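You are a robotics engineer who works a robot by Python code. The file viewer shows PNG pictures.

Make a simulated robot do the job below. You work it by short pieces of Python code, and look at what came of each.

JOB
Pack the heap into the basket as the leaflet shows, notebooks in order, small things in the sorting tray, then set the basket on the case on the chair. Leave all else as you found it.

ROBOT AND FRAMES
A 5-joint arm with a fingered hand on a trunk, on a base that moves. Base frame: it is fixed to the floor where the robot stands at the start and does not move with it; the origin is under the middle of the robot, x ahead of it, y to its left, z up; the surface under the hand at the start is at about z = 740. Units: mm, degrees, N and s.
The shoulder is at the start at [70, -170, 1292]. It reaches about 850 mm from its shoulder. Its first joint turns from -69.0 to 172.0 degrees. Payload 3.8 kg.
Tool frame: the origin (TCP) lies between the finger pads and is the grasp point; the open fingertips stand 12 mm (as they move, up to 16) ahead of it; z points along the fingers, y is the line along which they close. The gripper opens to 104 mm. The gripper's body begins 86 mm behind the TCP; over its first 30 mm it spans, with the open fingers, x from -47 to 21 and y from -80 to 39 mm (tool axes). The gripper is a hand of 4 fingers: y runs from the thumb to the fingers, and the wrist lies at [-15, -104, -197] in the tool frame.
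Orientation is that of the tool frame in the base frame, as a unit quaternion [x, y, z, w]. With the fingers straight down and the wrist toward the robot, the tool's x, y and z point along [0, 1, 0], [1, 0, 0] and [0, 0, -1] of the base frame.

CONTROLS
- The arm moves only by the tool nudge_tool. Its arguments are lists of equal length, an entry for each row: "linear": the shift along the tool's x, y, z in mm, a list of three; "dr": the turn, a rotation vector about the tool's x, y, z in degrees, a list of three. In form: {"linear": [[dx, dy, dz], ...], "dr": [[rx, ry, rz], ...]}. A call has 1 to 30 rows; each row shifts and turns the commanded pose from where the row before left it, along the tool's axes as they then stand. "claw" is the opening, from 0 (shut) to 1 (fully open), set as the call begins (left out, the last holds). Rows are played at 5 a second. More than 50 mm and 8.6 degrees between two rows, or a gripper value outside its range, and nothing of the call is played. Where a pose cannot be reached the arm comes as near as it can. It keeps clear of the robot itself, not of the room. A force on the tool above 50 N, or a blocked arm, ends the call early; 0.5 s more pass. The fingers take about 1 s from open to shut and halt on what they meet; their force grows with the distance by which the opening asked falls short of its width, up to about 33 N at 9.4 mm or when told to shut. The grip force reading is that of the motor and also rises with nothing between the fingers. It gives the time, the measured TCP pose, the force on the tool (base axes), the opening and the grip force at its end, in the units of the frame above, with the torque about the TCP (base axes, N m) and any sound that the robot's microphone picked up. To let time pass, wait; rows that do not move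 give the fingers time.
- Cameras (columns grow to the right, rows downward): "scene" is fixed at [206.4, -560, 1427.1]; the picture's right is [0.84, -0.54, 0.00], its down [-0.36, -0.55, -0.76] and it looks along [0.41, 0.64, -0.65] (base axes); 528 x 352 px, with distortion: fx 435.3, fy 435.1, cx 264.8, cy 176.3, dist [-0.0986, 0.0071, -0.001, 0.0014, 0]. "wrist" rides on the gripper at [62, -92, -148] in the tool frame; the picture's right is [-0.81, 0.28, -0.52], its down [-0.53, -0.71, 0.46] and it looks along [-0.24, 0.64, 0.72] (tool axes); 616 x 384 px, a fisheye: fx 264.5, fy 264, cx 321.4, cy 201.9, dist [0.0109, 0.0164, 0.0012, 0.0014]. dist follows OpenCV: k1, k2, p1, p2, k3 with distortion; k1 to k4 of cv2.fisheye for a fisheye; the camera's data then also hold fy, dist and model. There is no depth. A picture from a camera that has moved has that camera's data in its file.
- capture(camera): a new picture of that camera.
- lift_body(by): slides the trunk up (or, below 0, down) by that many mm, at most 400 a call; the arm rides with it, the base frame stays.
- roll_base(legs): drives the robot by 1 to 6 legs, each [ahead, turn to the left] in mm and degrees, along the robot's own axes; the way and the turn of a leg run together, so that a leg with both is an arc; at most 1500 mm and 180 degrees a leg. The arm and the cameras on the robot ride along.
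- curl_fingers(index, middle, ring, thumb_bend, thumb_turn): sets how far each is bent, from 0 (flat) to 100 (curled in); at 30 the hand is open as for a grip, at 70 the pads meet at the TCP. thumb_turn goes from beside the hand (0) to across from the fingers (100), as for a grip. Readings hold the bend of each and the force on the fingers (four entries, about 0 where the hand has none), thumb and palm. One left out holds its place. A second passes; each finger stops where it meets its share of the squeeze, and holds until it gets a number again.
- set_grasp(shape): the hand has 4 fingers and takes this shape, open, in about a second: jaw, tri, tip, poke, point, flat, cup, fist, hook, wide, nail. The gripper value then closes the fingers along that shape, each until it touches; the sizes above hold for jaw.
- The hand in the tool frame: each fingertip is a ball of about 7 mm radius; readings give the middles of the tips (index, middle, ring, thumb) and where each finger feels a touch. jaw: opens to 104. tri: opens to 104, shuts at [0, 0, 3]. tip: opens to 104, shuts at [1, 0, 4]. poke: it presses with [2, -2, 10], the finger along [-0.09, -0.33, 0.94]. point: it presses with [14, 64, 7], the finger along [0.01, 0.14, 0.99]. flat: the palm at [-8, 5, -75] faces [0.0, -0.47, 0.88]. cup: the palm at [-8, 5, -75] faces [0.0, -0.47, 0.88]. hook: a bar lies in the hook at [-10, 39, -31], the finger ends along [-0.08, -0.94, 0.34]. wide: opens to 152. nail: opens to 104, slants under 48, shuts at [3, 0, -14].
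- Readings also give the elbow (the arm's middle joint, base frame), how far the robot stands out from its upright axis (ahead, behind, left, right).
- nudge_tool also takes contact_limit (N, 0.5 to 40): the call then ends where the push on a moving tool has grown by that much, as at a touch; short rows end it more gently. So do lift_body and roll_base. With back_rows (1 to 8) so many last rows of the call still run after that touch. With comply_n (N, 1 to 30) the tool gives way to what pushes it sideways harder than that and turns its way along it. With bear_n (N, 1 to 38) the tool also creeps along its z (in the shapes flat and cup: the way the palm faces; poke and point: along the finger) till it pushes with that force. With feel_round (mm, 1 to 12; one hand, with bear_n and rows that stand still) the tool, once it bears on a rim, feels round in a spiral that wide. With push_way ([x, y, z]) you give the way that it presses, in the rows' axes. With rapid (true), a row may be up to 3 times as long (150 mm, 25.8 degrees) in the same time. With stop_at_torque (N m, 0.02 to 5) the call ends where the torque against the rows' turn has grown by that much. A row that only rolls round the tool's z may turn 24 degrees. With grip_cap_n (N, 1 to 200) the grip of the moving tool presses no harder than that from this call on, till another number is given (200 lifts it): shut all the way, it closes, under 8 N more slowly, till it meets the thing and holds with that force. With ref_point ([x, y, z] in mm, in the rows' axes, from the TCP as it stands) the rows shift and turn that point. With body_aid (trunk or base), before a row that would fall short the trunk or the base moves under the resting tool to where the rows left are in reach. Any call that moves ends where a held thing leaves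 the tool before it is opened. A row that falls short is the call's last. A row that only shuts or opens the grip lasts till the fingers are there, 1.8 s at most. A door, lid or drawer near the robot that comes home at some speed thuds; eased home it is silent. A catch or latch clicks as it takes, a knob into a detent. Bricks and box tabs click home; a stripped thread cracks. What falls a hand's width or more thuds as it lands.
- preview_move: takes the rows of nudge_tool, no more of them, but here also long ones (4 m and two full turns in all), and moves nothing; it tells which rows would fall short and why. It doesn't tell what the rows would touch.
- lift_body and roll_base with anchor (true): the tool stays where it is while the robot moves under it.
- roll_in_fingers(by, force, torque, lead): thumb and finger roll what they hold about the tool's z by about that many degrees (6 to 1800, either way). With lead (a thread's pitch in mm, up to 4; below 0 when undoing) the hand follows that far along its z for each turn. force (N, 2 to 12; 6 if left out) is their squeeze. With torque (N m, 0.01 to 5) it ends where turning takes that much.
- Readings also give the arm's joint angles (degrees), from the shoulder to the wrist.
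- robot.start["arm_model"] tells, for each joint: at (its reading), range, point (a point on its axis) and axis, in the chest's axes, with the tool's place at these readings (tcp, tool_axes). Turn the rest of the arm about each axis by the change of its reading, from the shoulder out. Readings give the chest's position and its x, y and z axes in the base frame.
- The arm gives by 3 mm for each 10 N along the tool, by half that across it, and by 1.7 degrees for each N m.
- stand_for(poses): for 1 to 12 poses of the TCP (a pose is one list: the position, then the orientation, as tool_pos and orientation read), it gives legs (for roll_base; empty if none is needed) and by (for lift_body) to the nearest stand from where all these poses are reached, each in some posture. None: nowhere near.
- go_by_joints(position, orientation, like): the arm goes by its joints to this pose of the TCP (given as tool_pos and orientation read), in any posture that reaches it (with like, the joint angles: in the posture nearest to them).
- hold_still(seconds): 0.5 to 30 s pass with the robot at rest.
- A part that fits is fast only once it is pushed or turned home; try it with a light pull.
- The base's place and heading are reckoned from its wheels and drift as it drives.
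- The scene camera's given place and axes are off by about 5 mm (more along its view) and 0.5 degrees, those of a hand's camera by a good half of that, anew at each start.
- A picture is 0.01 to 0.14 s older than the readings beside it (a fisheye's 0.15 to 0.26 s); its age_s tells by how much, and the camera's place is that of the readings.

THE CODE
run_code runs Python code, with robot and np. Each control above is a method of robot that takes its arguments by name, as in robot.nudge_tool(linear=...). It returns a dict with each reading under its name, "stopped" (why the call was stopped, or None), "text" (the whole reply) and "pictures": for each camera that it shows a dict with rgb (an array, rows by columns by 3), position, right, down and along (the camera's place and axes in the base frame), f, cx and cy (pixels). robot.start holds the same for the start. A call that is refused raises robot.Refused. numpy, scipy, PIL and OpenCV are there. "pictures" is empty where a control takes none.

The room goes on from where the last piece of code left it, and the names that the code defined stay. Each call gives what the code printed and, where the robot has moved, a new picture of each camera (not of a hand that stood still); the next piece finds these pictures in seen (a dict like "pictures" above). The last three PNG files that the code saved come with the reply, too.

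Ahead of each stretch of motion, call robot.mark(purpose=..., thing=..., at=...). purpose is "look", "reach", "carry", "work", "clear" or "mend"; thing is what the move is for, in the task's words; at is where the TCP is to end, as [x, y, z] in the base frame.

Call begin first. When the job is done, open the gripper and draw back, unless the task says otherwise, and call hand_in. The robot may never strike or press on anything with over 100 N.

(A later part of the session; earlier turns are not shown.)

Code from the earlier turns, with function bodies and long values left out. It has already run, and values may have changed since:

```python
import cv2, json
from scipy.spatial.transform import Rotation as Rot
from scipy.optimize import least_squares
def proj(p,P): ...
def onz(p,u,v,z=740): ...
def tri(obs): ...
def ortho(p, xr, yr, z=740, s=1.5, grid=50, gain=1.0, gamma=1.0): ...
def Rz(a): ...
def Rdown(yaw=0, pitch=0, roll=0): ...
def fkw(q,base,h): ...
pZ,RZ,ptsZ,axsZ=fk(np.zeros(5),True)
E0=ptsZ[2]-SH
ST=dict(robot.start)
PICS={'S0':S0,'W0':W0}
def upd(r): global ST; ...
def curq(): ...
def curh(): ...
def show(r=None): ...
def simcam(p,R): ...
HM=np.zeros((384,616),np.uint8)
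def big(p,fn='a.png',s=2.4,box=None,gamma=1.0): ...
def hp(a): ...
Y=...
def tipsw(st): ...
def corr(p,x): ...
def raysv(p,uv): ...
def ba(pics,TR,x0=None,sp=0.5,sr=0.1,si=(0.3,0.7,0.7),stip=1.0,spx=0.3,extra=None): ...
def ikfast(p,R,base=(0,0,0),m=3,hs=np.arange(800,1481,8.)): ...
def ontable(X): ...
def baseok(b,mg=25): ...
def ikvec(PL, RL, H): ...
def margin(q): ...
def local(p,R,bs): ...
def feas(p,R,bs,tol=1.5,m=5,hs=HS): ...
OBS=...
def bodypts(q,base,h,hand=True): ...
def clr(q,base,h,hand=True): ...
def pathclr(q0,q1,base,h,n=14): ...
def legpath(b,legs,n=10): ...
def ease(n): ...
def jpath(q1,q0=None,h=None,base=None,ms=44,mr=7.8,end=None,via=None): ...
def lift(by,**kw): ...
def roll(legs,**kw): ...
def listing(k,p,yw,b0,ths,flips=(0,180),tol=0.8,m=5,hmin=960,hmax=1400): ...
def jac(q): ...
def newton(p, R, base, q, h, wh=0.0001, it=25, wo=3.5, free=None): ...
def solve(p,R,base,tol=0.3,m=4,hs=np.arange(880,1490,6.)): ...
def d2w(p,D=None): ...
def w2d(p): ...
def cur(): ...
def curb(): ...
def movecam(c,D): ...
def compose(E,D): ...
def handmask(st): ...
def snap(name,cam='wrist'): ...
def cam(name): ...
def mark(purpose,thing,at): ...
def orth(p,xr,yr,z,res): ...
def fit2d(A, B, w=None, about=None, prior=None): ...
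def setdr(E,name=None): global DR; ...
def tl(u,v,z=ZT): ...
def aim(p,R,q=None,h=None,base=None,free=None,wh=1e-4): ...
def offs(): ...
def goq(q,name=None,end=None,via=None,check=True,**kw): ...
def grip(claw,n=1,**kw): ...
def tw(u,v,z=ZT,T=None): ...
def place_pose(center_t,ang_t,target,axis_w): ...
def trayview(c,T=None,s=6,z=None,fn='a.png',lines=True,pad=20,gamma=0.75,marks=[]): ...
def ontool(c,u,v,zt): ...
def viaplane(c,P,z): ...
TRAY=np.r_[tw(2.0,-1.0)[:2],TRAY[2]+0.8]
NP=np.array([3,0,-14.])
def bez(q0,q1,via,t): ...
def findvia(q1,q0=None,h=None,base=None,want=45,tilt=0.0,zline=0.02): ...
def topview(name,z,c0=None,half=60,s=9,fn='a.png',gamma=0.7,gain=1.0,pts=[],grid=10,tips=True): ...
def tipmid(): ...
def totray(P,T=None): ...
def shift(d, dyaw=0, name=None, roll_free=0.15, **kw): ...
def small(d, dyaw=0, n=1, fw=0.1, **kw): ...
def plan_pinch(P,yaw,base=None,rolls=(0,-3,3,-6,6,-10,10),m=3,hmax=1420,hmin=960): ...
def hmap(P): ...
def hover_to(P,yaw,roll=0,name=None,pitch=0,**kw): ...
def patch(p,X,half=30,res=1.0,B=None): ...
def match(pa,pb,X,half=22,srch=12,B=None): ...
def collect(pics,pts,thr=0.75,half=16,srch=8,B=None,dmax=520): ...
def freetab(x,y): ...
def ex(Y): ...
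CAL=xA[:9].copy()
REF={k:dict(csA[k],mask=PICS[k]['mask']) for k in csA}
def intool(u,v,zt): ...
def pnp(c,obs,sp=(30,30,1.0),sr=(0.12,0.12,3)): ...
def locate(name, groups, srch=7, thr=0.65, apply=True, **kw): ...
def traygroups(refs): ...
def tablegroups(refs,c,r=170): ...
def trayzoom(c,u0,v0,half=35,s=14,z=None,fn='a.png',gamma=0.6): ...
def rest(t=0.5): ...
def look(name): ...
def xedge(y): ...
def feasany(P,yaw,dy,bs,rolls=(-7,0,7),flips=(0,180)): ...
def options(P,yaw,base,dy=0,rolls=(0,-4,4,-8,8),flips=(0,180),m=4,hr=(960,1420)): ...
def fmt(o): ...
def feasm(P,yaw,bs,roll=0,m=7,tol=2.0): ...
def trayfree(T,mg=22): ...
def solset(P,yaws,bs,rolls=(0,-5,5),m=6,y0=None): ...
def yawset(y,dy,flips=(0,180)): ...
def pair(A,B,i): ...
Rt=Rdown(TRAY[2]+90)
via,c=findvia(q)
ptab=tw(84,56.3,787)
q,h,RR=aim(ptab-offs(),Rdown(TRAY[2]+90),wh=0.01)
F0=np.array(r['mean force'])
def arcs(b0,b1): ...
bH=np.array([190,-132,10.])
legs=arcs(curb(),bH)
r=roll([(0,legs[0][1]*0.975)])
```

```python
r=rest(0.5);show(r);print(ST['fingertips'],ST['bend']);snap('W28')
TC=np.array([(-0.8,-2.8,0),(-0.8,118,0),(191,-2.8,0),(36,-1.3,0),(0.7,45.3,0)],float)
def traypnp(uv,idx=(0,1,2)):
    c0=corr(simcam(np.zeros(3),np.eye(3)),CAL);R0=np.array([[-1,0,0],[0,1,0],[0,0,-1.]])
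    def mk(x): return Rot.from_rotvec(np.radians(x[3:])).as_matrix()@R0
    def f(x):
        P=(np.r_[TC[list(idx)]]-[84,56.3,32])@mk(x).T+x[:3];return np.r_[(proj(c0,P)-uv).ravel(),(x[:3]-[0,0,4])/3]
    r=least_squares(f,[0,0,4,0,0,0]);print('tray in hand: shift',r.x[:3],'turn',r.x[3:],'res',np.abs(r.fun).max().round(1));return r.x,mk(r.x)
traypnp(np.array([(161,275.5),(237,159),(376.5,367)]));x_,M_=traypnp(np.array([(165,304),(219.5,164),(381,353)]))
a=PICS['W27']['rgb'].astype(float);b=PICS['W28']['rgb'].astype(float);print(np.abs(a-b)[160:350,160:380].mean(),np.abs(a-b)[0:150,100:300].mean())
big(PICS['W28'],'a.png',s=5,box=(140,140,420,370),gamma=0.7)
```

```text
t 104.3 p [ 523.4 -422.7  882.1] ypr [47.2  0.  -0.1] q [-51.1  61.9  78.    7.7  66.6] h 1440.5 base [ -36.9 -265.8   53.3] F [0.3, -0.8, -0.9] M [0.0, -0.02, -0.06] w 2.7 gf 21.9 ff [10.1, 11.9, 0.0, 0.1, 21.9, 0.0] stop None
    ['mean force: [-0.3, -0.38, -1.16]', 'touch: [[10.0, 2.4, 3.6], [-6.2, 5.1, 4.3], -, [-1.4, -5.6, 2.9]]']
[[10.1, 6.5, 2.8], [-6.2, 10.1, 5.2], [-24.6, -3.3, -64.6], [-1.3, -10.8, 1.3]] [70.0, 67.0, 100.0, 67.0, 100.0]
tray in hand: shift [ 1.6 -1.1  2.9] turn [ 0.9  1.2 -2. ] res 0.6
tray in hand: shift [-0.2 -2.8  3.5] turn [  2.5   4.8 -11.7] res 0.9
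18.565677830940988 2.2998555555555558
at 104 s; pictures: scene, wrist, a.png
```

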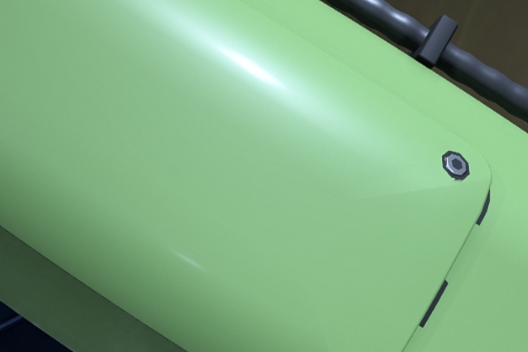

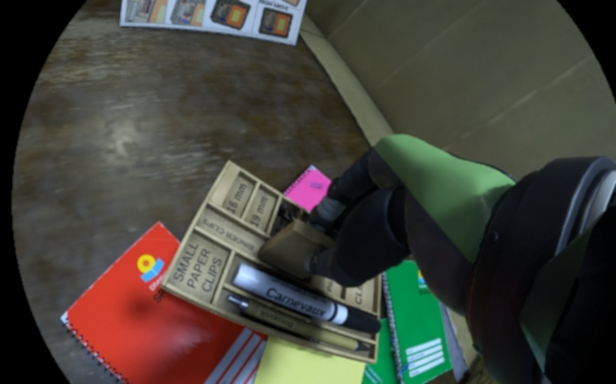

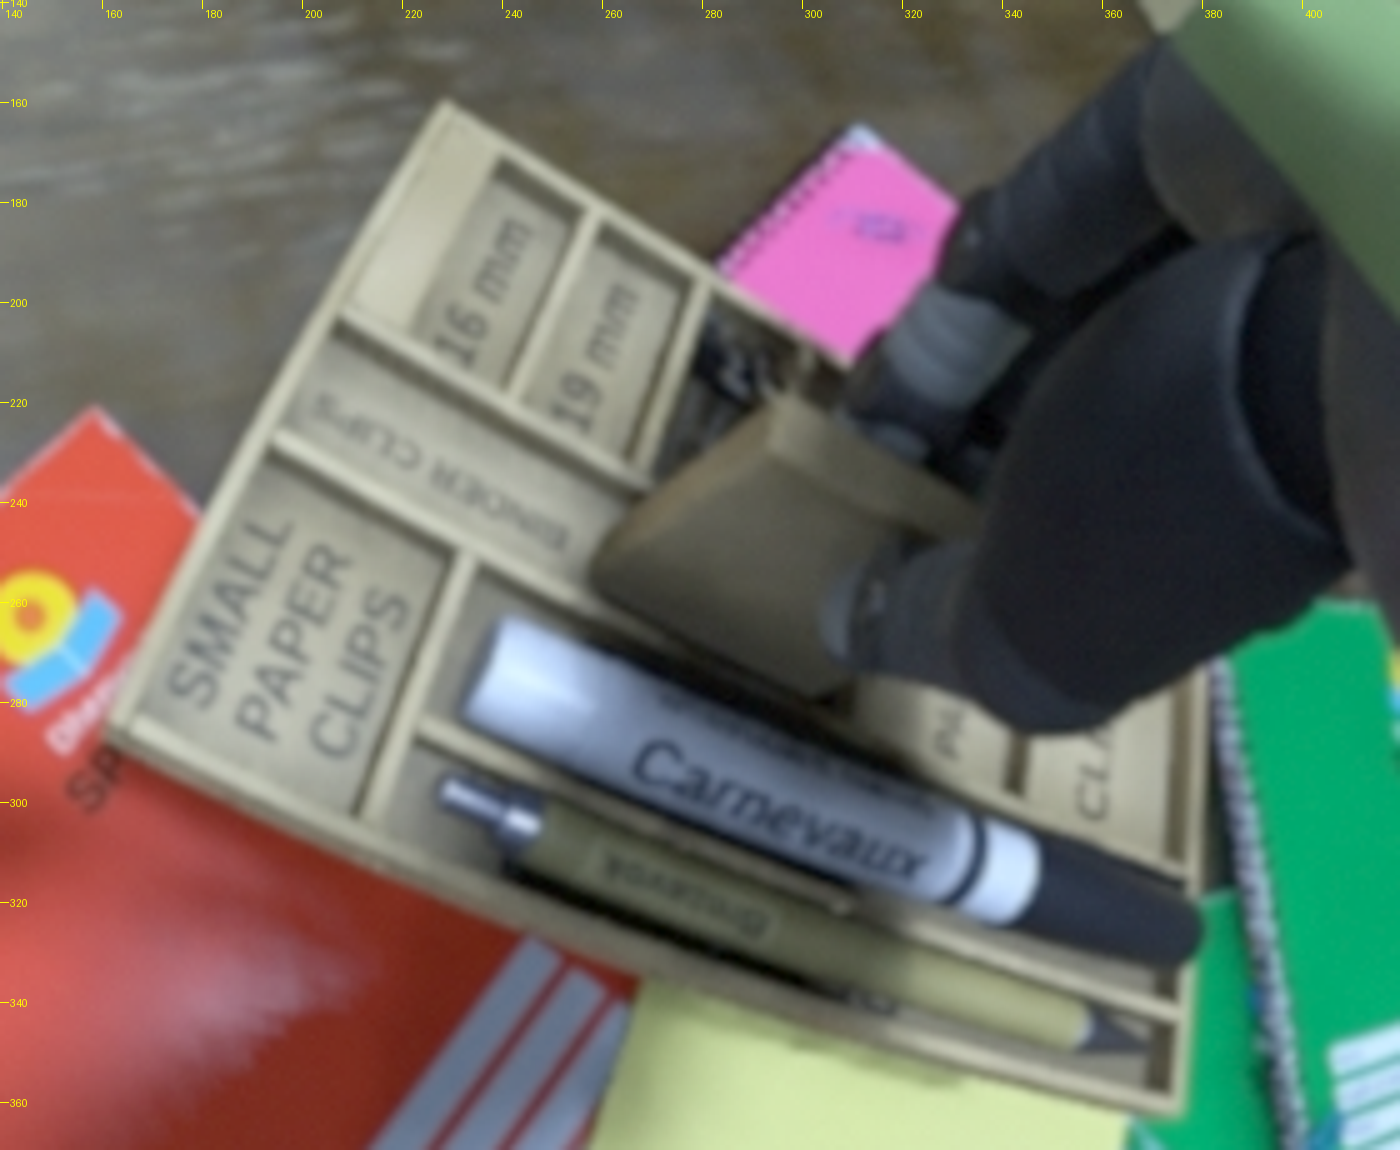

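```python
c=cam('W28');A=[onz(c,120.5,26,740.8),onz(c,295,45,740.8),curb()];print(A, onz(REF['W16'],187,75,740.8),onz(REF['W6'],322,145,740.8))
E,e=fit2d([A[0],A[1],A[2]],[onz(REF['W16'],187,75,740.8),onz(REF['W6'],322,145,740.8),A[2]]);print(E,e);setdr(E,'W28')
m=PICS['W28']['mask'].copy();cv2.fillPoly(m,[np.array([(155,290),(228,152),(390,240),(385,370),(270,345)])],1);PICS['W28']['mask']=m
pts=[(x,y,740.8) for x in range(250,800,22) for y in range(-260,40,22) if freetab(x,y)]
locate('W28',[([REF['W10'],REF['W16'],REF['W13']],pts,16)],srch=12);print(curb())
old={k:dict(corr(PICS[k],CAL),mask=HM) for k in ('W0','W1','W2','W3')}
for k in old:
    PICS[k]['DR']=np.zeros(3);PICS[k]['mask']=HM;PICS[k].setdefault('st',dict(robot.start))
    print(k,end=' ');locate(k,[([REF['W10'],REF['W16'],REF['W13'],REF['W5']],pts,16)],srch=14,apply=False)
c=cam('W28');print(onz(c,158.5,221,749),onz(c,60,318,749),onz(c,311,164.5,752))
print(onz(old['W0'],173.5,266,749),onz(old['W3'],256,274,749),onz(old['W3'],187,340,749),onz(old['W2'],182,47.5,752))
```

```text
[array([353.5,  88.5, 740.8]), array([780.2, 134.4, 740.8]), array([ -36.9, -265.8,   53.3])] [358.1  78.4 740.8] [782.1 116.9 740.8]
[ 2.9 -1.3 -1.2] [1.4 3.6 2.7]
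located: n 132 inliers 129 med 0.19 fix [7.31, 3.88, -0.98, -0.04, 0.05, 0.66]
[ -34.6 -267.7   52.8]
W0 located: n 80 inliers 73 med 0.35 fix [17.33, 4.97, -0.87, -0.03, 0.09, 1.02]
W1 too few 0
W2 too few 0
W3 too few 3
[ 429.8 -336.9  749. ] [ 309.8 -421.4  749. ] [ 665.3 -273.6  752. ]
[ 414.6 -344.4  749. ] [ 410.5 -335.8  749. ] [ 288.2 -421.4  749. ] [ 649.1 -285.7  752. ]
at 104 s; pictures: none, as the robot has not moved
```

```python
def xedge(y): return 199-0.075*y
EO,e=fit2d([(414.6,-344.4),(649.1,-285.7),(288.2,-421.4),old['W0']['position'][:2]],[(429.8,-336.9),(665.3,-273.6),(307,-417),old['W0']['position'][:2]+[17.3,5]]);print(EO,e)
OLD={k:movecam(old[k],EO) for k in old}
OBS.pop('tab');OBS.pop('trayb');OBS['heap']=(295,995,-775,-270,785);OBS['basket']=(620,1005,-1045,-725,872)
bH=np.array([204,-124,10.5]);legs=arcs(curb(),bH);print(legs,all(baseok(b) for b in legpath(curb(),legs)),min(clr(curq(),b,curh()) for b in legpath(curb(),legs)),fkw(curq(),bH,curh())[0])
legs=[(legs[1][0],legs[0][1]+legs[1][1])] if abs(legs[0][1])<2.5 else legs;print(legpath(curb(),legs)[-1])
r=roll(legs)
look('W29');big(PICS['W29'],'a.png');ortho(cam('W29'),(200,900),(-1050,-350),z=745,s=1.8).save('b.png')
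```

```text
[ 9.5 -2.   1.2] [1.7 0.7 0.3 0.6]
[(0, np.float64(-1.133509864465509)), (np.float64(284.643851479994), np.float64(-41.129135268592506))] True 104.91526359445868 [ 507.2 -620.2  883. ]
[ 202.3 -121.8   10.5]
t 107.3 p [ 509.1 -615.6  882.1] ypr [ 4.8  0.2 -0.1] q [-51.1  61.9  78.1   7.7  66.6] h 1440.2 base [ 203.5 -120.8   10.8] F [0.5, 0.2, -1.5] M [-0.02, 0.0, 0.01] w 4.1 gf 21.8 ff [11.0, 9.6, 0.1, 0.1, 20.3, 0.1] stop None
    ['touch: [[10.0, 5.1, 4.2], [-10.0, 2.1, 2.4], -, [1.3, -6.2, 2.8]]']
at 108 s; pictures: scene, wrist, a.png, b.png
```

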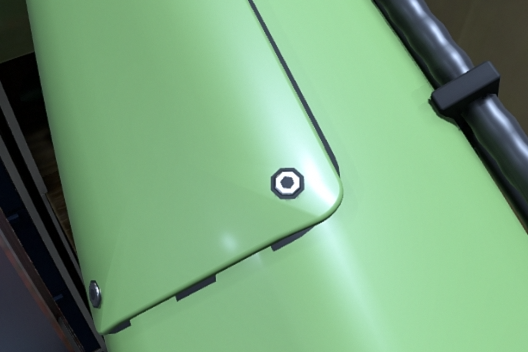

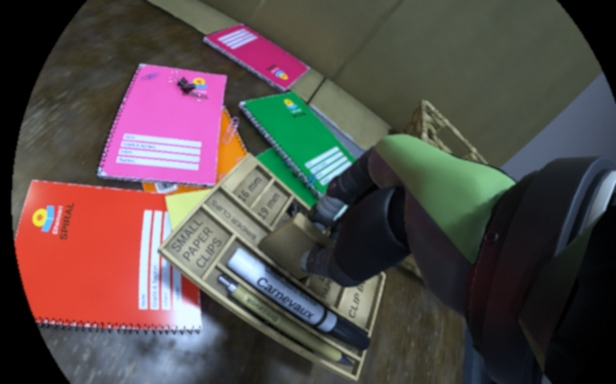

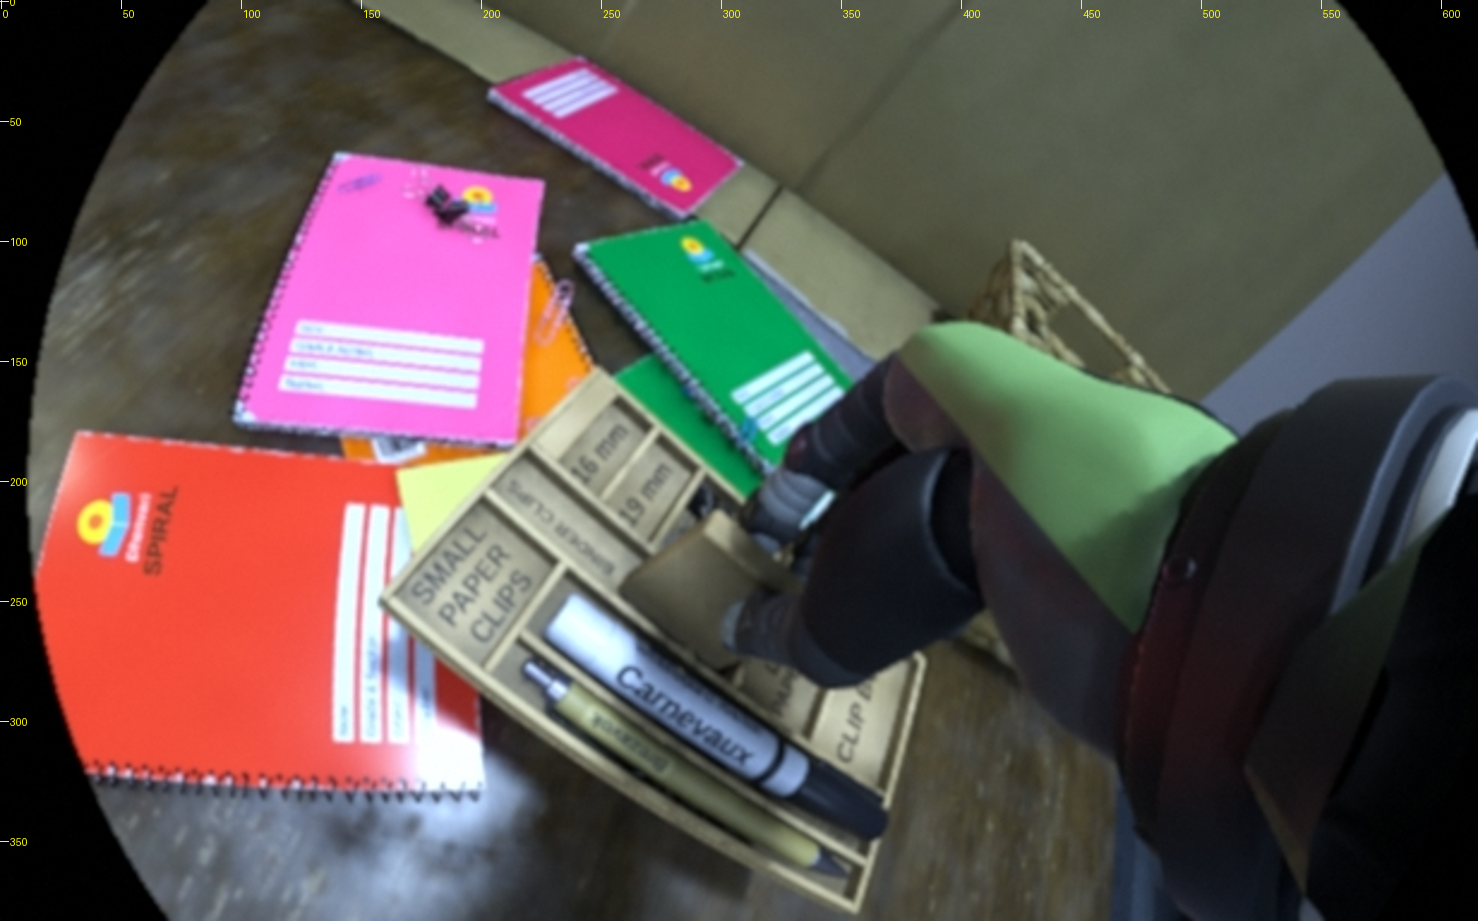

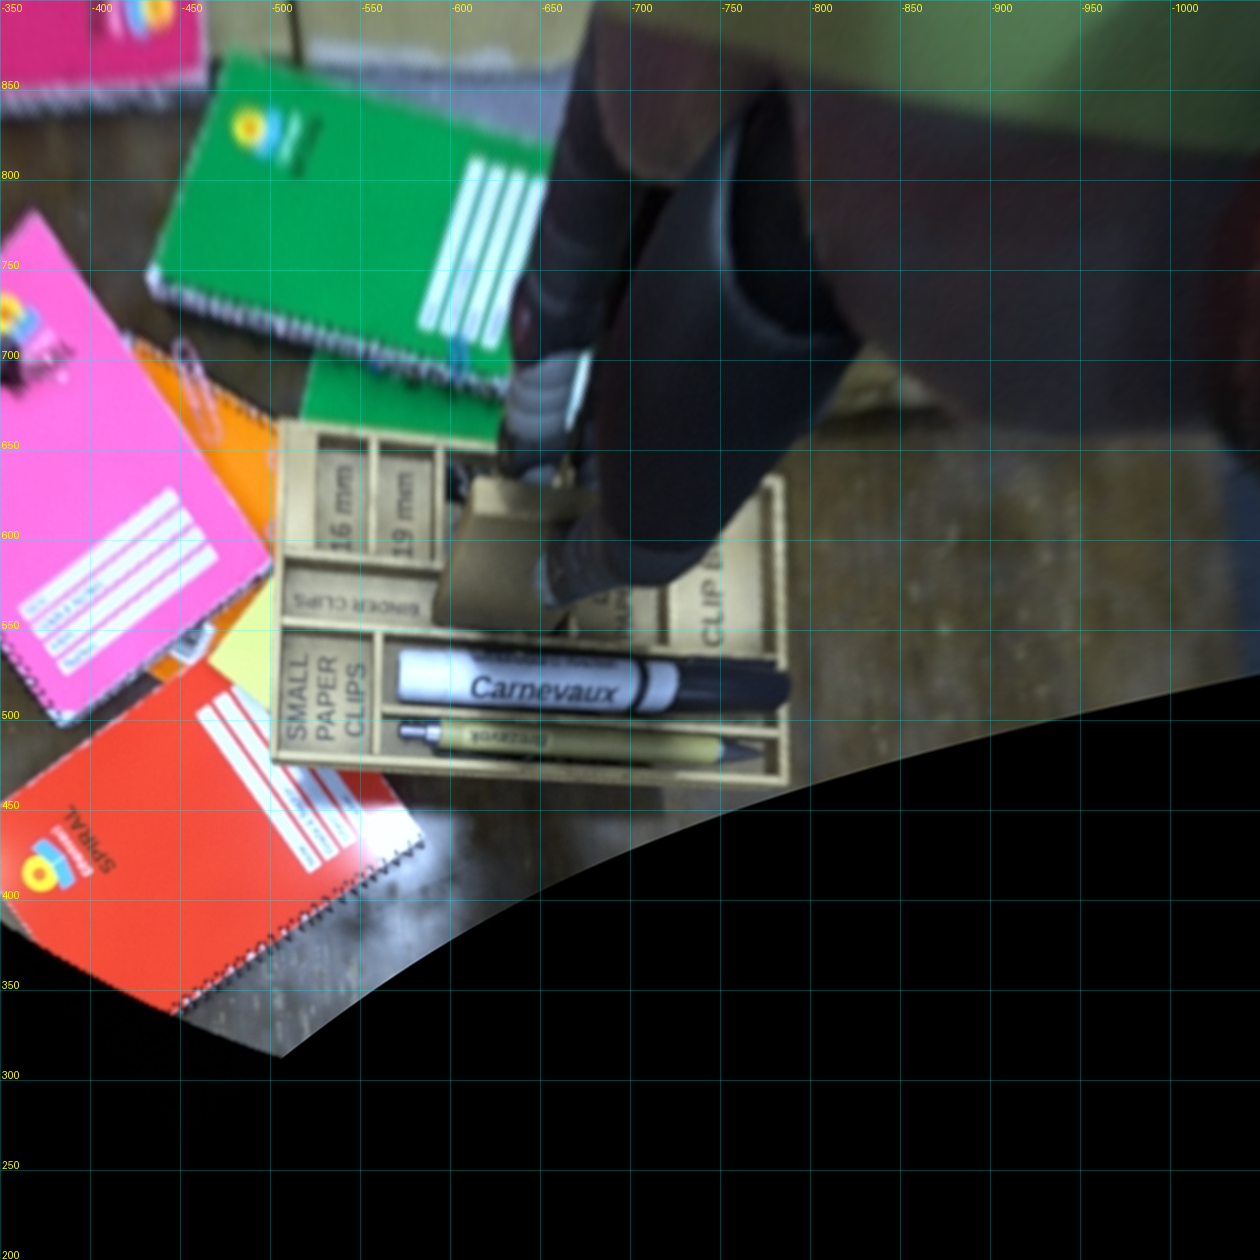

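```python
def freeall(x,y): return ((-270<y<-150 and 260<x<790) or (y<-640 and 330<x<500 and y>-780) or (y<-790 and 420<x<600 and y>-1000))
c=cam('W29')
E,e=fit2d([onz(c,141,63,752),onz(c,32,179,749),onz(c,201,328,749),onz(c,240,102,752)],[onz(OLD['W2'],182,47.5,752),onz(OLD['W0'],173.5,266,749),onz(OLD['W2'],98,321,749),onz(OLD['W2'],238,144,752)]);print(E,e);setdr(E,'W29');print(curb())
m=PICS['W29']['mask'].copy();cv2.fillPoly(m,[np.array([(150,250),(250,145),(392,270),(360,384),(250,345)])],1);PICS['W29']['mask']=m
def o2n(P): return d2w(P,EO)
HEAPF=[o2n(p) for p in [(388,-388,749),(400,-410,749),(392,-545,749),(420,-550,749),(450,-505,749),(395,-595,749),(410,-350,749),(520,-400,756),(555,-440,756),(575,-470,756),(515,-420,756),(690,-390,756),(638,-323,754),(790,-522,747),(770,-545,747),(860,-470,749),(850,-320,749),(930,-330,749),(740,-640,750),(690,-625,752)]]
pp={k:OLD[k] for k in ('W0','W1','W2','W3')}
HP3=[]
for X in HEAPF:
    for it in range(2):
        T2=collect(pp,[X],thr=0.7,half=14,srch=8,dmax=800)
        if T2: Y,e=tri([(pp[k],u,v) for k,u,v in T2[0][1]]);X=Y
    if T2: print(Y,len(e),np.abs(e).max());HP3.append(Y)
pts=[(x,y,740.8) for x in range(250,800,22) for y in range(-1000,-140,22) if freeall(x,y)]
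locate('W29',[([OLD['W0'],OLD['W2']],HEAPF,14),([OLD['W0'],OLD['W1'],REF['W13']],pts,16)],srch=10);print(curb())
```

```text
[-0.9 -3.  -0.6] [4.4 0.2 0.5 8.2]
[ 201.5 -126.    10.2]
[ 595.1 -455.7  759.9] 3 2.0
located: n 103 inliers 83 med 0.3 fix [-1.7, 1.73, 1.64, 0.0, 0.1, -0.12]
[ 200.5 -123.9   10.1]
at 108 s; pictures: none, as the robot has not moved
```

```python
b=curb()
for cx,cy in [(455,-735),(445,-715)]:
  for ty in (-70,-60,-50):
    o=Rz(ty)@[95,58,0];T=np.array([cx-o[0],cy-o[1],ty]);print('--',cx,cy,ty,'tab',[(s[0].round().tolist(),round(s[1])) for s in solve(tw(84,56,787,T),Rdown(ty+90),b)])
    for k,P in (('s1',tw(22,107,758,T)),('s4',tw(93,107,758,T)),('big',tw(126,82,756,T)),('sml',tw(18,22,756,T))):
        o=options(P,ty,b,0,rolls=(0,-6,6));o.sort(key=lambda o:abs(o['roll'])-min(o['m'],10)*.5);print(k,' | '.join(fmt(a) for a in o[:3]))
```

```text
-- 455 -735 -70 tab []
s1 
s4 
big 
sml 
-- 455 -735 -60 tab []
s1 
s4 
big 
sml 
-- 455 -735 -50 tab []
s1 
s4 
big 
sml 
-- 445 -715 -70 tab []
s1 
s4 
big 
sml 
-- 445 -715 -60 tab []
s1 
s4 
big 
sml 
-- 445 -715 -50 tab []
s1 
s4 
big 
sml
at 108 s; pictures: none, as the robot has not moved
```

```python
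F0=ptsZ[3]-ptsZ[2];F0[1]=0;print(F0,E0)
for cx,cy in [(455,-735),(445,-715)]:
  for ty in (-70,-60,-50):
    o=Rz(ty)@[95,58,0];T=np.array([cx-o[0],cy-o[1],ty]);print('--',cx,cy,ty,'tab',[(s[0].round().tolist(),round(s[1])) for s in solve(tw(84,56,787,T),Rdown(ty+90),b)])
    for k,P in (('s1',tw(22,107,758,T)),('s4',tw(93,107,758,T)),('big',tw(126,82,756,T)),('sml',tw(18,22,756,T))):
        o=options(P,ty,b,0,rolls=(0,-6,6));o.sort(key=lambda o:abs(o['roll'])-min(o['m'],10)*.5);print(k,' | '.join(fmt(a) for a in o[:3]))
```

```text
[ -29.6    0.  -283.4] [  29.7    0.  -339.5]
-- 455 -735 -70 tab [([-56.0, 68.0, 52.0, 44.0, 60.0], 1289)]
s1 yaw -70(+0) roll 0 h 1356 m 30 q [-36, 45, 80, -47, 107] | yaw -70(+0) roll -6 h 1373 m 35 q [-30, 42, 75, -51, 98] | yaw -70(+0) roll 6 h 1299 m 15 q [-51, 58, 93, -46, 127]
s4 
big 
sml yaw -70(+0) roll -6 h 1334 m 15 q [-51, 51, 86, -47, 115]
-- 455 -735 -60 tab [([-59.0, 72.0, 50.0, 52.0, 55.0], 1267)]
s1 yaw -60(+0) roll -6 h 1331 m 22 q [-43, 50, 88, -48, 103]
s4 yaw -60(+0) roll 6 h 1279 m 11 q [-55, 67, 83, -28, 129]
big yaw -60(+0) roll 6 h 1266 m 8 q [-57, 70, 76, -20, 133]
sml 
-- 455 -735 -50 tab [([-62.0, 75.0, 48.0, 60.0, 50.0], 1244)]
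s1 
s4 yaw -50(+0) roll 0 h 1289 m 13 q [-53, 65, 82, -27, 114] | yaw -50(+0) roll 6 h 1331 m 24 q [-42, 54, 69, -16, 104]
big yaw -50(+0) roll 0 h 1266 m 8 q [-57, 71, 77, -20, 122] | yaw -50(+0) roll 6 h 1289 m 17 q [-49, 63, 68, -11, 114]
sml 
-- 445 -715 -70 tab [([-56.0, 66.0, 56.0, 40.0, 58.0], 1308)]
s1 yaw -70(+0) roll 0 h 1329 m 23 q [-43, 49, 91, -53, 113] | yaw -70(+0) roll -6 h 1352 m 30 q [-36, 44, 85, -56, 102]
s4 yaw -70(+0) roll 0 h 1412 m 47 q [-19, 39, 50, -29, 94] | yaw -70(+0) roll -6 h 1414 m 47 q [-16, 39, 49, -35, 88] | yaw -70(+0) roll 6 h 1392 m 40 q [-26, 42, 57, -27, 103]
big 
sml 
-- 445 -715 -60 tab [([-59.0, 70.0, 55.0, 48.0, 53.0], 1286)]
s1 yaw -60(+0) roll -6 h 1300 m 14 q [-52, 56, 99, -54, 112]
s4 yaw -60(+0) roll 0 h 1396 m 39 q [-26, 42, 58, -26, 91] | yaw -60(+0) roll -6 h 1397 m 41 q [-24, 41, 59, -33, 86]
big yaw -60(+0) roll 6 h 1291 m 14 q [-52, 63, 76, -23, 124]
sml 
-- 445 -715 -50 tab []
s1 
s4 yaw -50(+0) roll -6 h 1365 m 31 q [-34, 47, 70, -31, 87] | yaw -50(+0) roll 6 h 1408 m 40 q [-26, 41, 49, -7, 86]
big yaw -50(+0) roll 0 h 1289 m 13 q [-53, 65, 77, -23, 114] | yaw -50(+0) roll 6 h 1319 m 22 q [-44, 56, 67, -12, 106]
sml
at 108 s; pictures: none, as the robot has not moved
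```

```python
HS3=np.arange(940,1440,4.)
def best(P,yaw,base=None,dy=0,rolls=(0,-3,3,-6,6,-9,9),flips=(0,),tol=1.0,m=4,near=None,off=None,wr=0.08,wy=0.04,hr=(960,1425),pitch=0,n=3,roll0=0,verbose=True):
    base=curb() if base is None else base;off=NP if off is None else np.array(off,float);near=(curq(),curh()) if near is None else near;out=[]
    hs=HS3[(HS3>=hr[0])&(HS3<=hr[1])] if hr[0]>=940 else np.arange(hr[0],hr[1],4.)
    for f in flips:
        for d in ([0] if dy==0 else np.linspace(-dy,dy,7)):
            for ro in rolls:
                R=Rdown(yaw+f+d,pitch,ro+roll0);p=np.array(P,float)-R@off;ok,q,ms=feas(p,R,[base],tol=tol,m=m,hs=hs)
                for br in (0,1):
                    j=np.nonzero(ok[br,0])[0]
                    if len(j)==0: continue
                    qq=q[br,0,j];cs=np.abs(ms[br,0,j])*0.6+abs(ro)*wr+abs(d)*wy+np.maximum(0,12-margin(qq))*0.08+np.maximum(0,35-qq[:,2])*0.03+np.abs(qq-near[0]).max(1)/100+np.abs(hs[j]-near[1])/200
                    a=cs.argmin();out.append(dict(c=cs[a],q=qq[a],h=hs[j[a]],p=p,R=R,yaw=(yaw+f+d+180)%360-180,d=d,roll=ro+roll0,m=margin(qq[a]),P=np.array(P,float),off=off))
    out.sort(key=lambda o:o['c']);res=[]
    for o in out:
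        if all(np.abs(o['q']-r['q']).max()>25 for r in res):
            o['q'],_,ep,o['er']=newton(o['p'],o['R'],base,o['q'],o['h'],wh=100);o['R']=fkw(o['q'],base,o['h'])[1];o['p']=o['P']-o['R']@off;res.append(o)
        if len(res)>=n: break
    if verbose:
        for o in res: print('   %.1f'%o['c'],fmt(o),'err %.1f'%o['er'])
    return res
for cx,cy in [(455,-735),(465,-760)]:
  for ty in (-70,-60,-50):
    o=Rz(ty)@[95,58,0];T=np.array([cx-o[0],cy-o[1],ty]);print('--',cx,cy,ty,trayfree(T,5));best(tw(84,56,787,T),ty+90,off=(0,0,0),rolls=(0,),n=1)
    for k,P,dy in (('s1',tw(22,107,758,T),0),('s2',tw(44,107,758,T),0),('s4',tw(93,107,758,T),0),('big',tw(126,82,756,T),15),('sml',tw(18,22,756,T),45)):
        print(k,end='');r=best(P,ty,dy=dy,n=1,near=(np.array([-52,80,80,0,100]),1230))
        if not r: print()
```

```text
-- 455 -735 -70 True
   1.9 yaw 20(+0) roll 0 h 1288 m 9 q [-56, 69, 52, 45, 61] err 0.2
s1   1.1 yaw -70(+0) roll 0 h 1356 m 29 q [-36, 45, 80, -47, 107] err 0.0
s2   1.2 yaw -70(+0) roll 0 h 1384 m 37 q [-29, 42, 68, -39, 101] err 0.1
s4   1.9 yaw -70(+0) roll 0 h 1424 m 32 q [-10, 38, 35, -21, 88] err 0.6
big   1.6 yaw -55(+15) roll 6 h 1280 m 14 q [-52, 65, 70, -14, 122] err 0.1
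sml   1.5 yaw -70(+0) roll -6 h 1336 m 15 q [-50, 51, 85, -47, 115] err 0.0
-- 455 -735 -60 True
   2.0 yaw 30(+0) roll 0 h 1268 m 7 q [-59, 72, 50, 52, 55] err 0.1
s1   1.2 yaw -60(+0) roll -3 h 1308 m 15 q [-50, 57, 93, -47, 113] err 0.1
s2   0.9 yaw -60(+0) roll 0 h 1328 m 21 q [-45, 53, 84, -39, 109] err 0.0
s4   1.1 yaw -60(+0) roll 6 h 1280 m 11 q [-55, 67, 83, -28, 129] err 0.0
big   1.0 yaw -45(+15) roll 0 h 1276 m 12 q [-53, 67, 71, -14, 113] err 0.1
sml   1.8 yaw -75(-15) roll -3 h 1344 m 16 q [-50, 50, 82, -44, 120] err 0.0
-- 455 -735 -50 False
   2.1 yaw 40(+0) roll 0 h 1244 m 4 q [-62, 75, 48, 60, 50] err 0.0
s1
s2   1.7 yaw -50(+0) roll -9 h 1296 m 12 q [-54, 61, 93, -44, 107] err 0.2
s4   0.7 yaw -50(+0) roll 0 h 1288 m 12 q [-53, 65, 82, -27, 115] err 0.1
big   0.7 yaw -50(+0) roll 0 h 1268 m 9 q [-57, 71, 76, -20, 121] err 0.1
sml   2.3 yaw -80(-30) roll 0 h 1352 m 17 q [-48, 49, 77, -41, 124] err 0.1
-- 465 -760 -70 True
   1.5 yaw 20(+0) roll 0 h 1264 m 10 q [-55, 71, 47, 49, 63] err 0.1
s1   1.2 yaw -70(+0) roll 0 h 1388 m 38 q [-27, 42, 65, -38, 100] err 0.0
s2   1.4 yaw -70(+0) roll 0 h 1412 m 47 q [-19, 39, 50, -30, 94] err 0.1
s4   3.3 yaw -70(+0) roll -9 h 1416 m 16 q [12, 38, 4, -15, 69] err 0.1
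big   1.7 yaw -60(+10) roll 9 h 1256 m 11 q [-55, 70, 67, -11, 133] err 0.0
sml   1.3 yaw -70(+0) roll -3 h 1348 m 19 q [-46, 50, 77, -38, 114] err 0.1
-- 465 -760 -60 True
s1   0.9 yaw -60(+0) roll 0 h 1336 m 22 q [-43, 52, 81, -37, 107] err 0.0
s2   1.0 yaw -60(+0) roll 3 h 1284 m 9 q [-56, 66, 87, -34, 127] err 0.0
s4   1.3 yaw -60(+0) roll 9 h 1276 m 13 q [-53, 67, 76, -21, 129] err 0.1
big   1.3 yaw -50(+10) roll 6 h 1260 m 13 q [-53, 69, 65, -6, 122] err 0.0
sml   1.6 yaw -75(-15) roll 0 h 1356 m 20 q [-45, 49, 73, -35, 118] err 0.0
-- 465 -760 -50 True
   2.3 yaw 40(+0) roll 0 h 1212 m 5 q [-61, 78, 41, 67, 53] err 0.0
s1   1.8 yaw -50(+0) roll -9 h 1300 m 12 q [-53, 61, 91, -42, 106] err 0.4
s2   1.3 yaw -50(+0) roll -6 h 1292 m 11 q [-55, 64, 88, -36, 111] err 0.1
s4   0.7 yaw -50(+0) roll 3 h 1280 m 13 q [-53, 67, 76, -19, 118] err 0.0
big   0.7 yaw -45(+5) roll 0 h 1256 m 10 q [-56, 72, 70, -11, 118] err 0.1
sml   1.9 yaw -65(-15) roll -6 h 1324 m 12 q [-54, 56, 78, -35, 117] err 0.0
at 108 s; pictures: none, as the robot has not moved
```

```python
ty=-62;o=Rz(ty)@[95,58,0];Tt=np.array([458-o[0],-745-o[1],ty])
s=best(tw(84,56,787,Tt),ty+90,off=(0,0,0),rolls=(0,),n=1)[0]
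via,c=findvia(s['q'],tilt=0.5)
goq(s['q'],via=via)
lift(s['h']+45-curh());look('W30');big(PICS['W30'],'a.png');ortho(cam('W30'),(250,700),(-1000,-520),z=742,s=2.6).save('b.png')
```

```text
2.3 yaw 28(+0) roll 0 h 1260 m 7 q [-58, 72, 48, 53, 57] err 0.1
via [-0.9  2.9  0.4  2.   0.3] clear [105, 110, 116, 122, 128, 134, 141, 147, 153, 159, 165, 171, 177, 183, 189] tilt 0.2
t 109.4 p [ 454.7 -734.1  966.7] ypr [28.1 -0.3  0.3] q [-58.1  72.7  48.7  52.6  57.9] h 1440.1 base [ 201.7 -123.1   10.1] F [0.3, -0.1, -1.1] M [0.02, -0.02, 0.0] w 3.5 gf 21.9 ff [10.6, 9.7, 0.0, 0.1, 20.3, 0.0] stop None
    ['touch: [[8.6, 3.8, 3.0], [-9.6, 3.6, 3.7], -, [0.0, -6.4, 2.3]]', "joints allow a turn about the tool's z of: [0.0, 0.0]"]
t 111.3 p [ 455.8 -735.6  831.3] ypr [28.  -0.3  0.2] q [-58.1  72.7  48.6  52.8  58. ] h 1305.1 base [ 199.9 -123.6   10.1] F [0.5, -0.5, -1.0] M [0.05, 0.0, -0.02] w 3.5 gf 22.4 ff [10.7, 9.7, 0.1, 0.0, 20.5, 0.1] stop None
    ['touch: [[10.3, 3.3, 2.7], [-9.2, 4.1, 3.7], -, [-0.2, -6.3, 2.8]]']
at 112 s; pictures: scene, wrist, a.png, b.png
```

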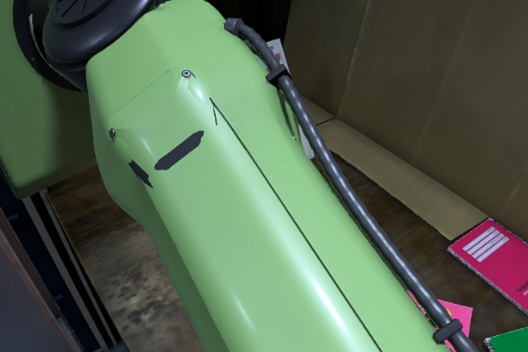

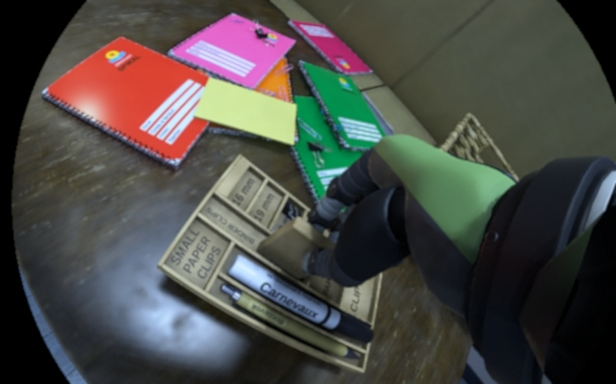

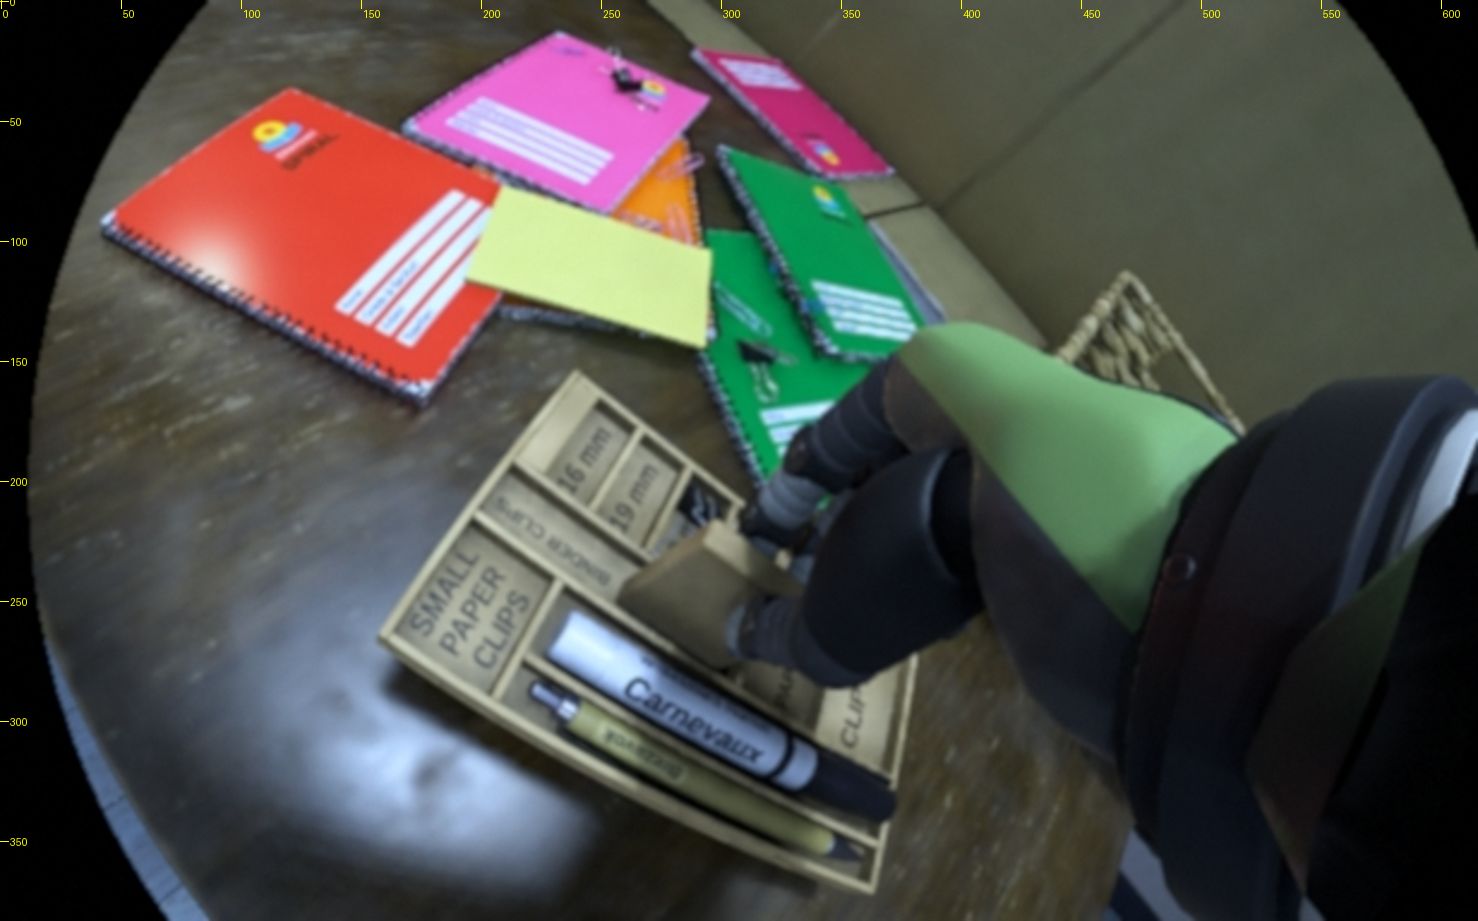

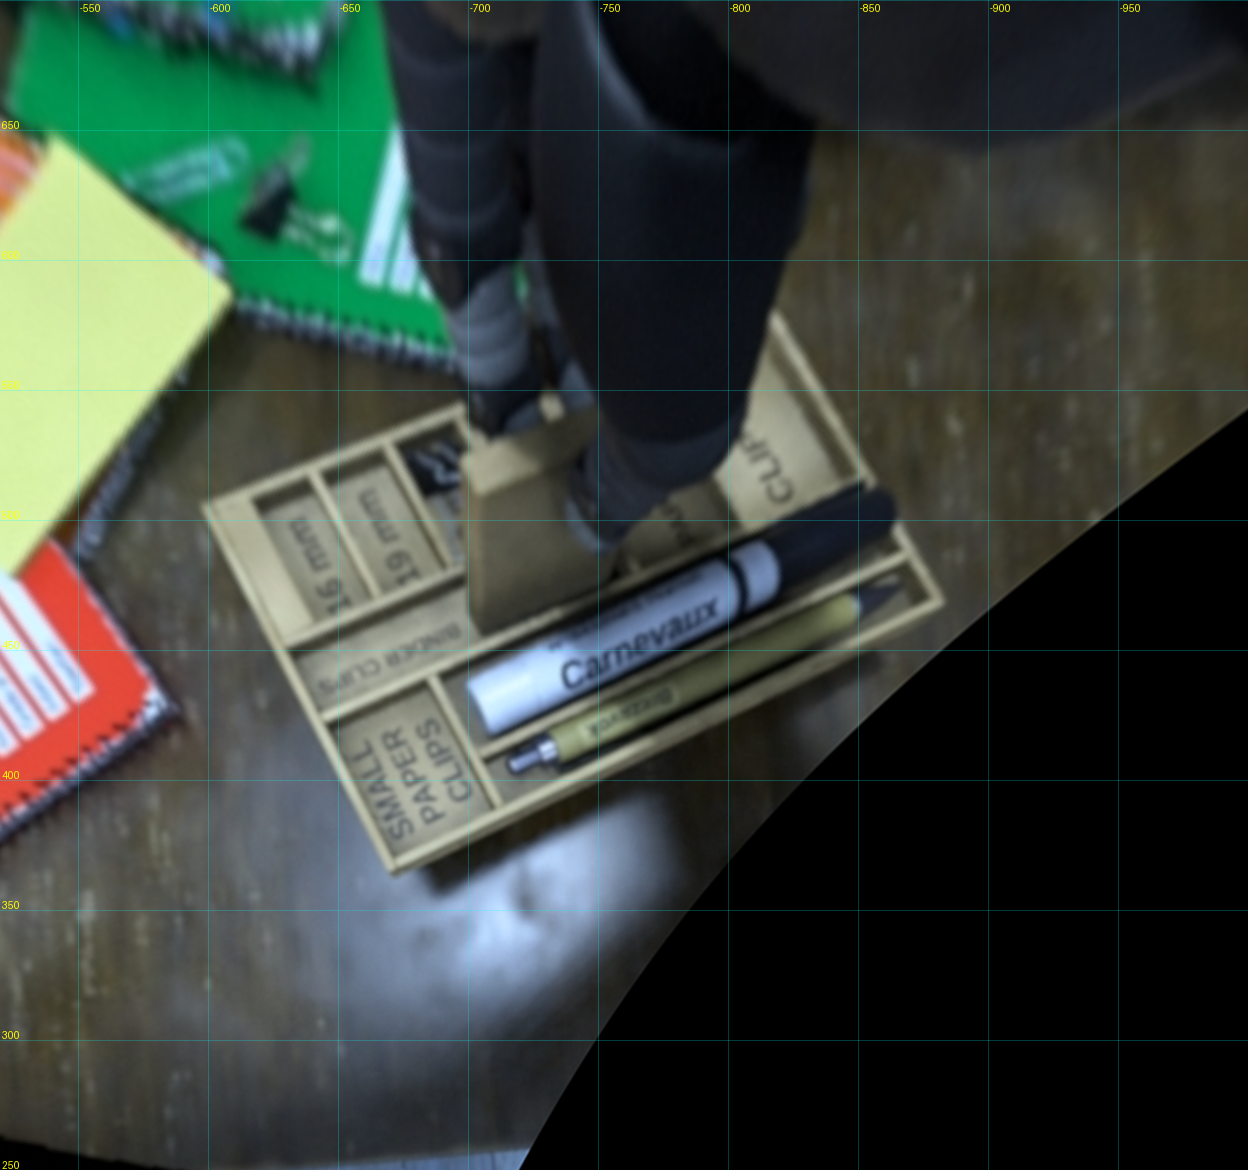

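```python
lift(798-cur()[0][2])
r=lift(-18,contact_limit=4)
mark('clear','sorting tray',cur()[0]+[0,0,60])
grip(30/104)
lift(60);look('W31');big(PICS['W31'],'a.png');ortho(cam('W31'),(300,750),(-920,-400),z=751,s=2.8).save('b.png')
```

```text
t 112.9 p [ 455.7 -734.4  798.6] ypr [28.1 -0.2  0.3] q [-58.   72.6  48.5  52.8  57.9] h 1272.2 base [ 201.  -123.    10.1] F [0.3, 0.5, 0.1] M [-0.03, -0.05, 0.0] w 3.3 gf 22.3 ff [11.3, 11.3, 0.1, 0.0, 22.6, 0.0] stop None
    ['touch: [[10.7, 3.9, 3.0], [-10.9, 4.2, 3.9], -, [-0.6, -5.8, 2.3]]']
t 114.4 p [ 453.6 -736.   788.6] ypr [28.1 -0.2  0. ] q [-57.8  72.7  48.5  52.7  57.7] h 1260.3 base [ 199.9 -125.3   10.1] F [0.6, 0.2, 4.4] M [-0.12, -0.03, -0.03] w 3.2 gf 22.7 ff [12.7, 10.1, 0.1, 0.0, 22.4, 0.0] stop the force on the tool changed by as much as was asked; the commanded pose is now the measured one
    ['touch: [[10.8, 0.9, 2.7], [-10.2, 3.7, 3.0], -, [-0.5, -8.3, 2.9]]', 'stopped: the force on the tool changed by as much as was asked; the commanded pose is now the measured one']
t 116.2 p [ 453.4 -736.   788.6] ypr [28.1 -0.1  0.1] q [-57.9  72.7  48.4  52.8  57.8] h 1260.1 base [ 199.9 -125.1   10.1] F [-0.2, 0.2, -0.1] M [0.01, 0.0, -0.01] w 29.2 gf 0.0 ff [0.0, 0.1, 0.0, 0.0, 0.1, 0.0] stop None
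    ['mean force: [-0.31, 0.14, 0.73]', "joints allow a turn about the tool's z of: [0.0, 0.0]"]
t 117.5 p [ 454.5 -735.6  847.1] ypr [28.2  0.1  0.1] q [-57.9  72.7  48.4  52.9  57.9] h 1319.5 base [ 200.9 -122.6   10.1] F [0.0, -0.2, 0.1] M [-0.01, -0.03, -0.02] w 29.2 gf 0.0 ff [0.0, 0.0, 0.0, 0.1, 0.1, 0.1] stop None
at 118 s; pictures: scene, wrist, a.png, b.png
```

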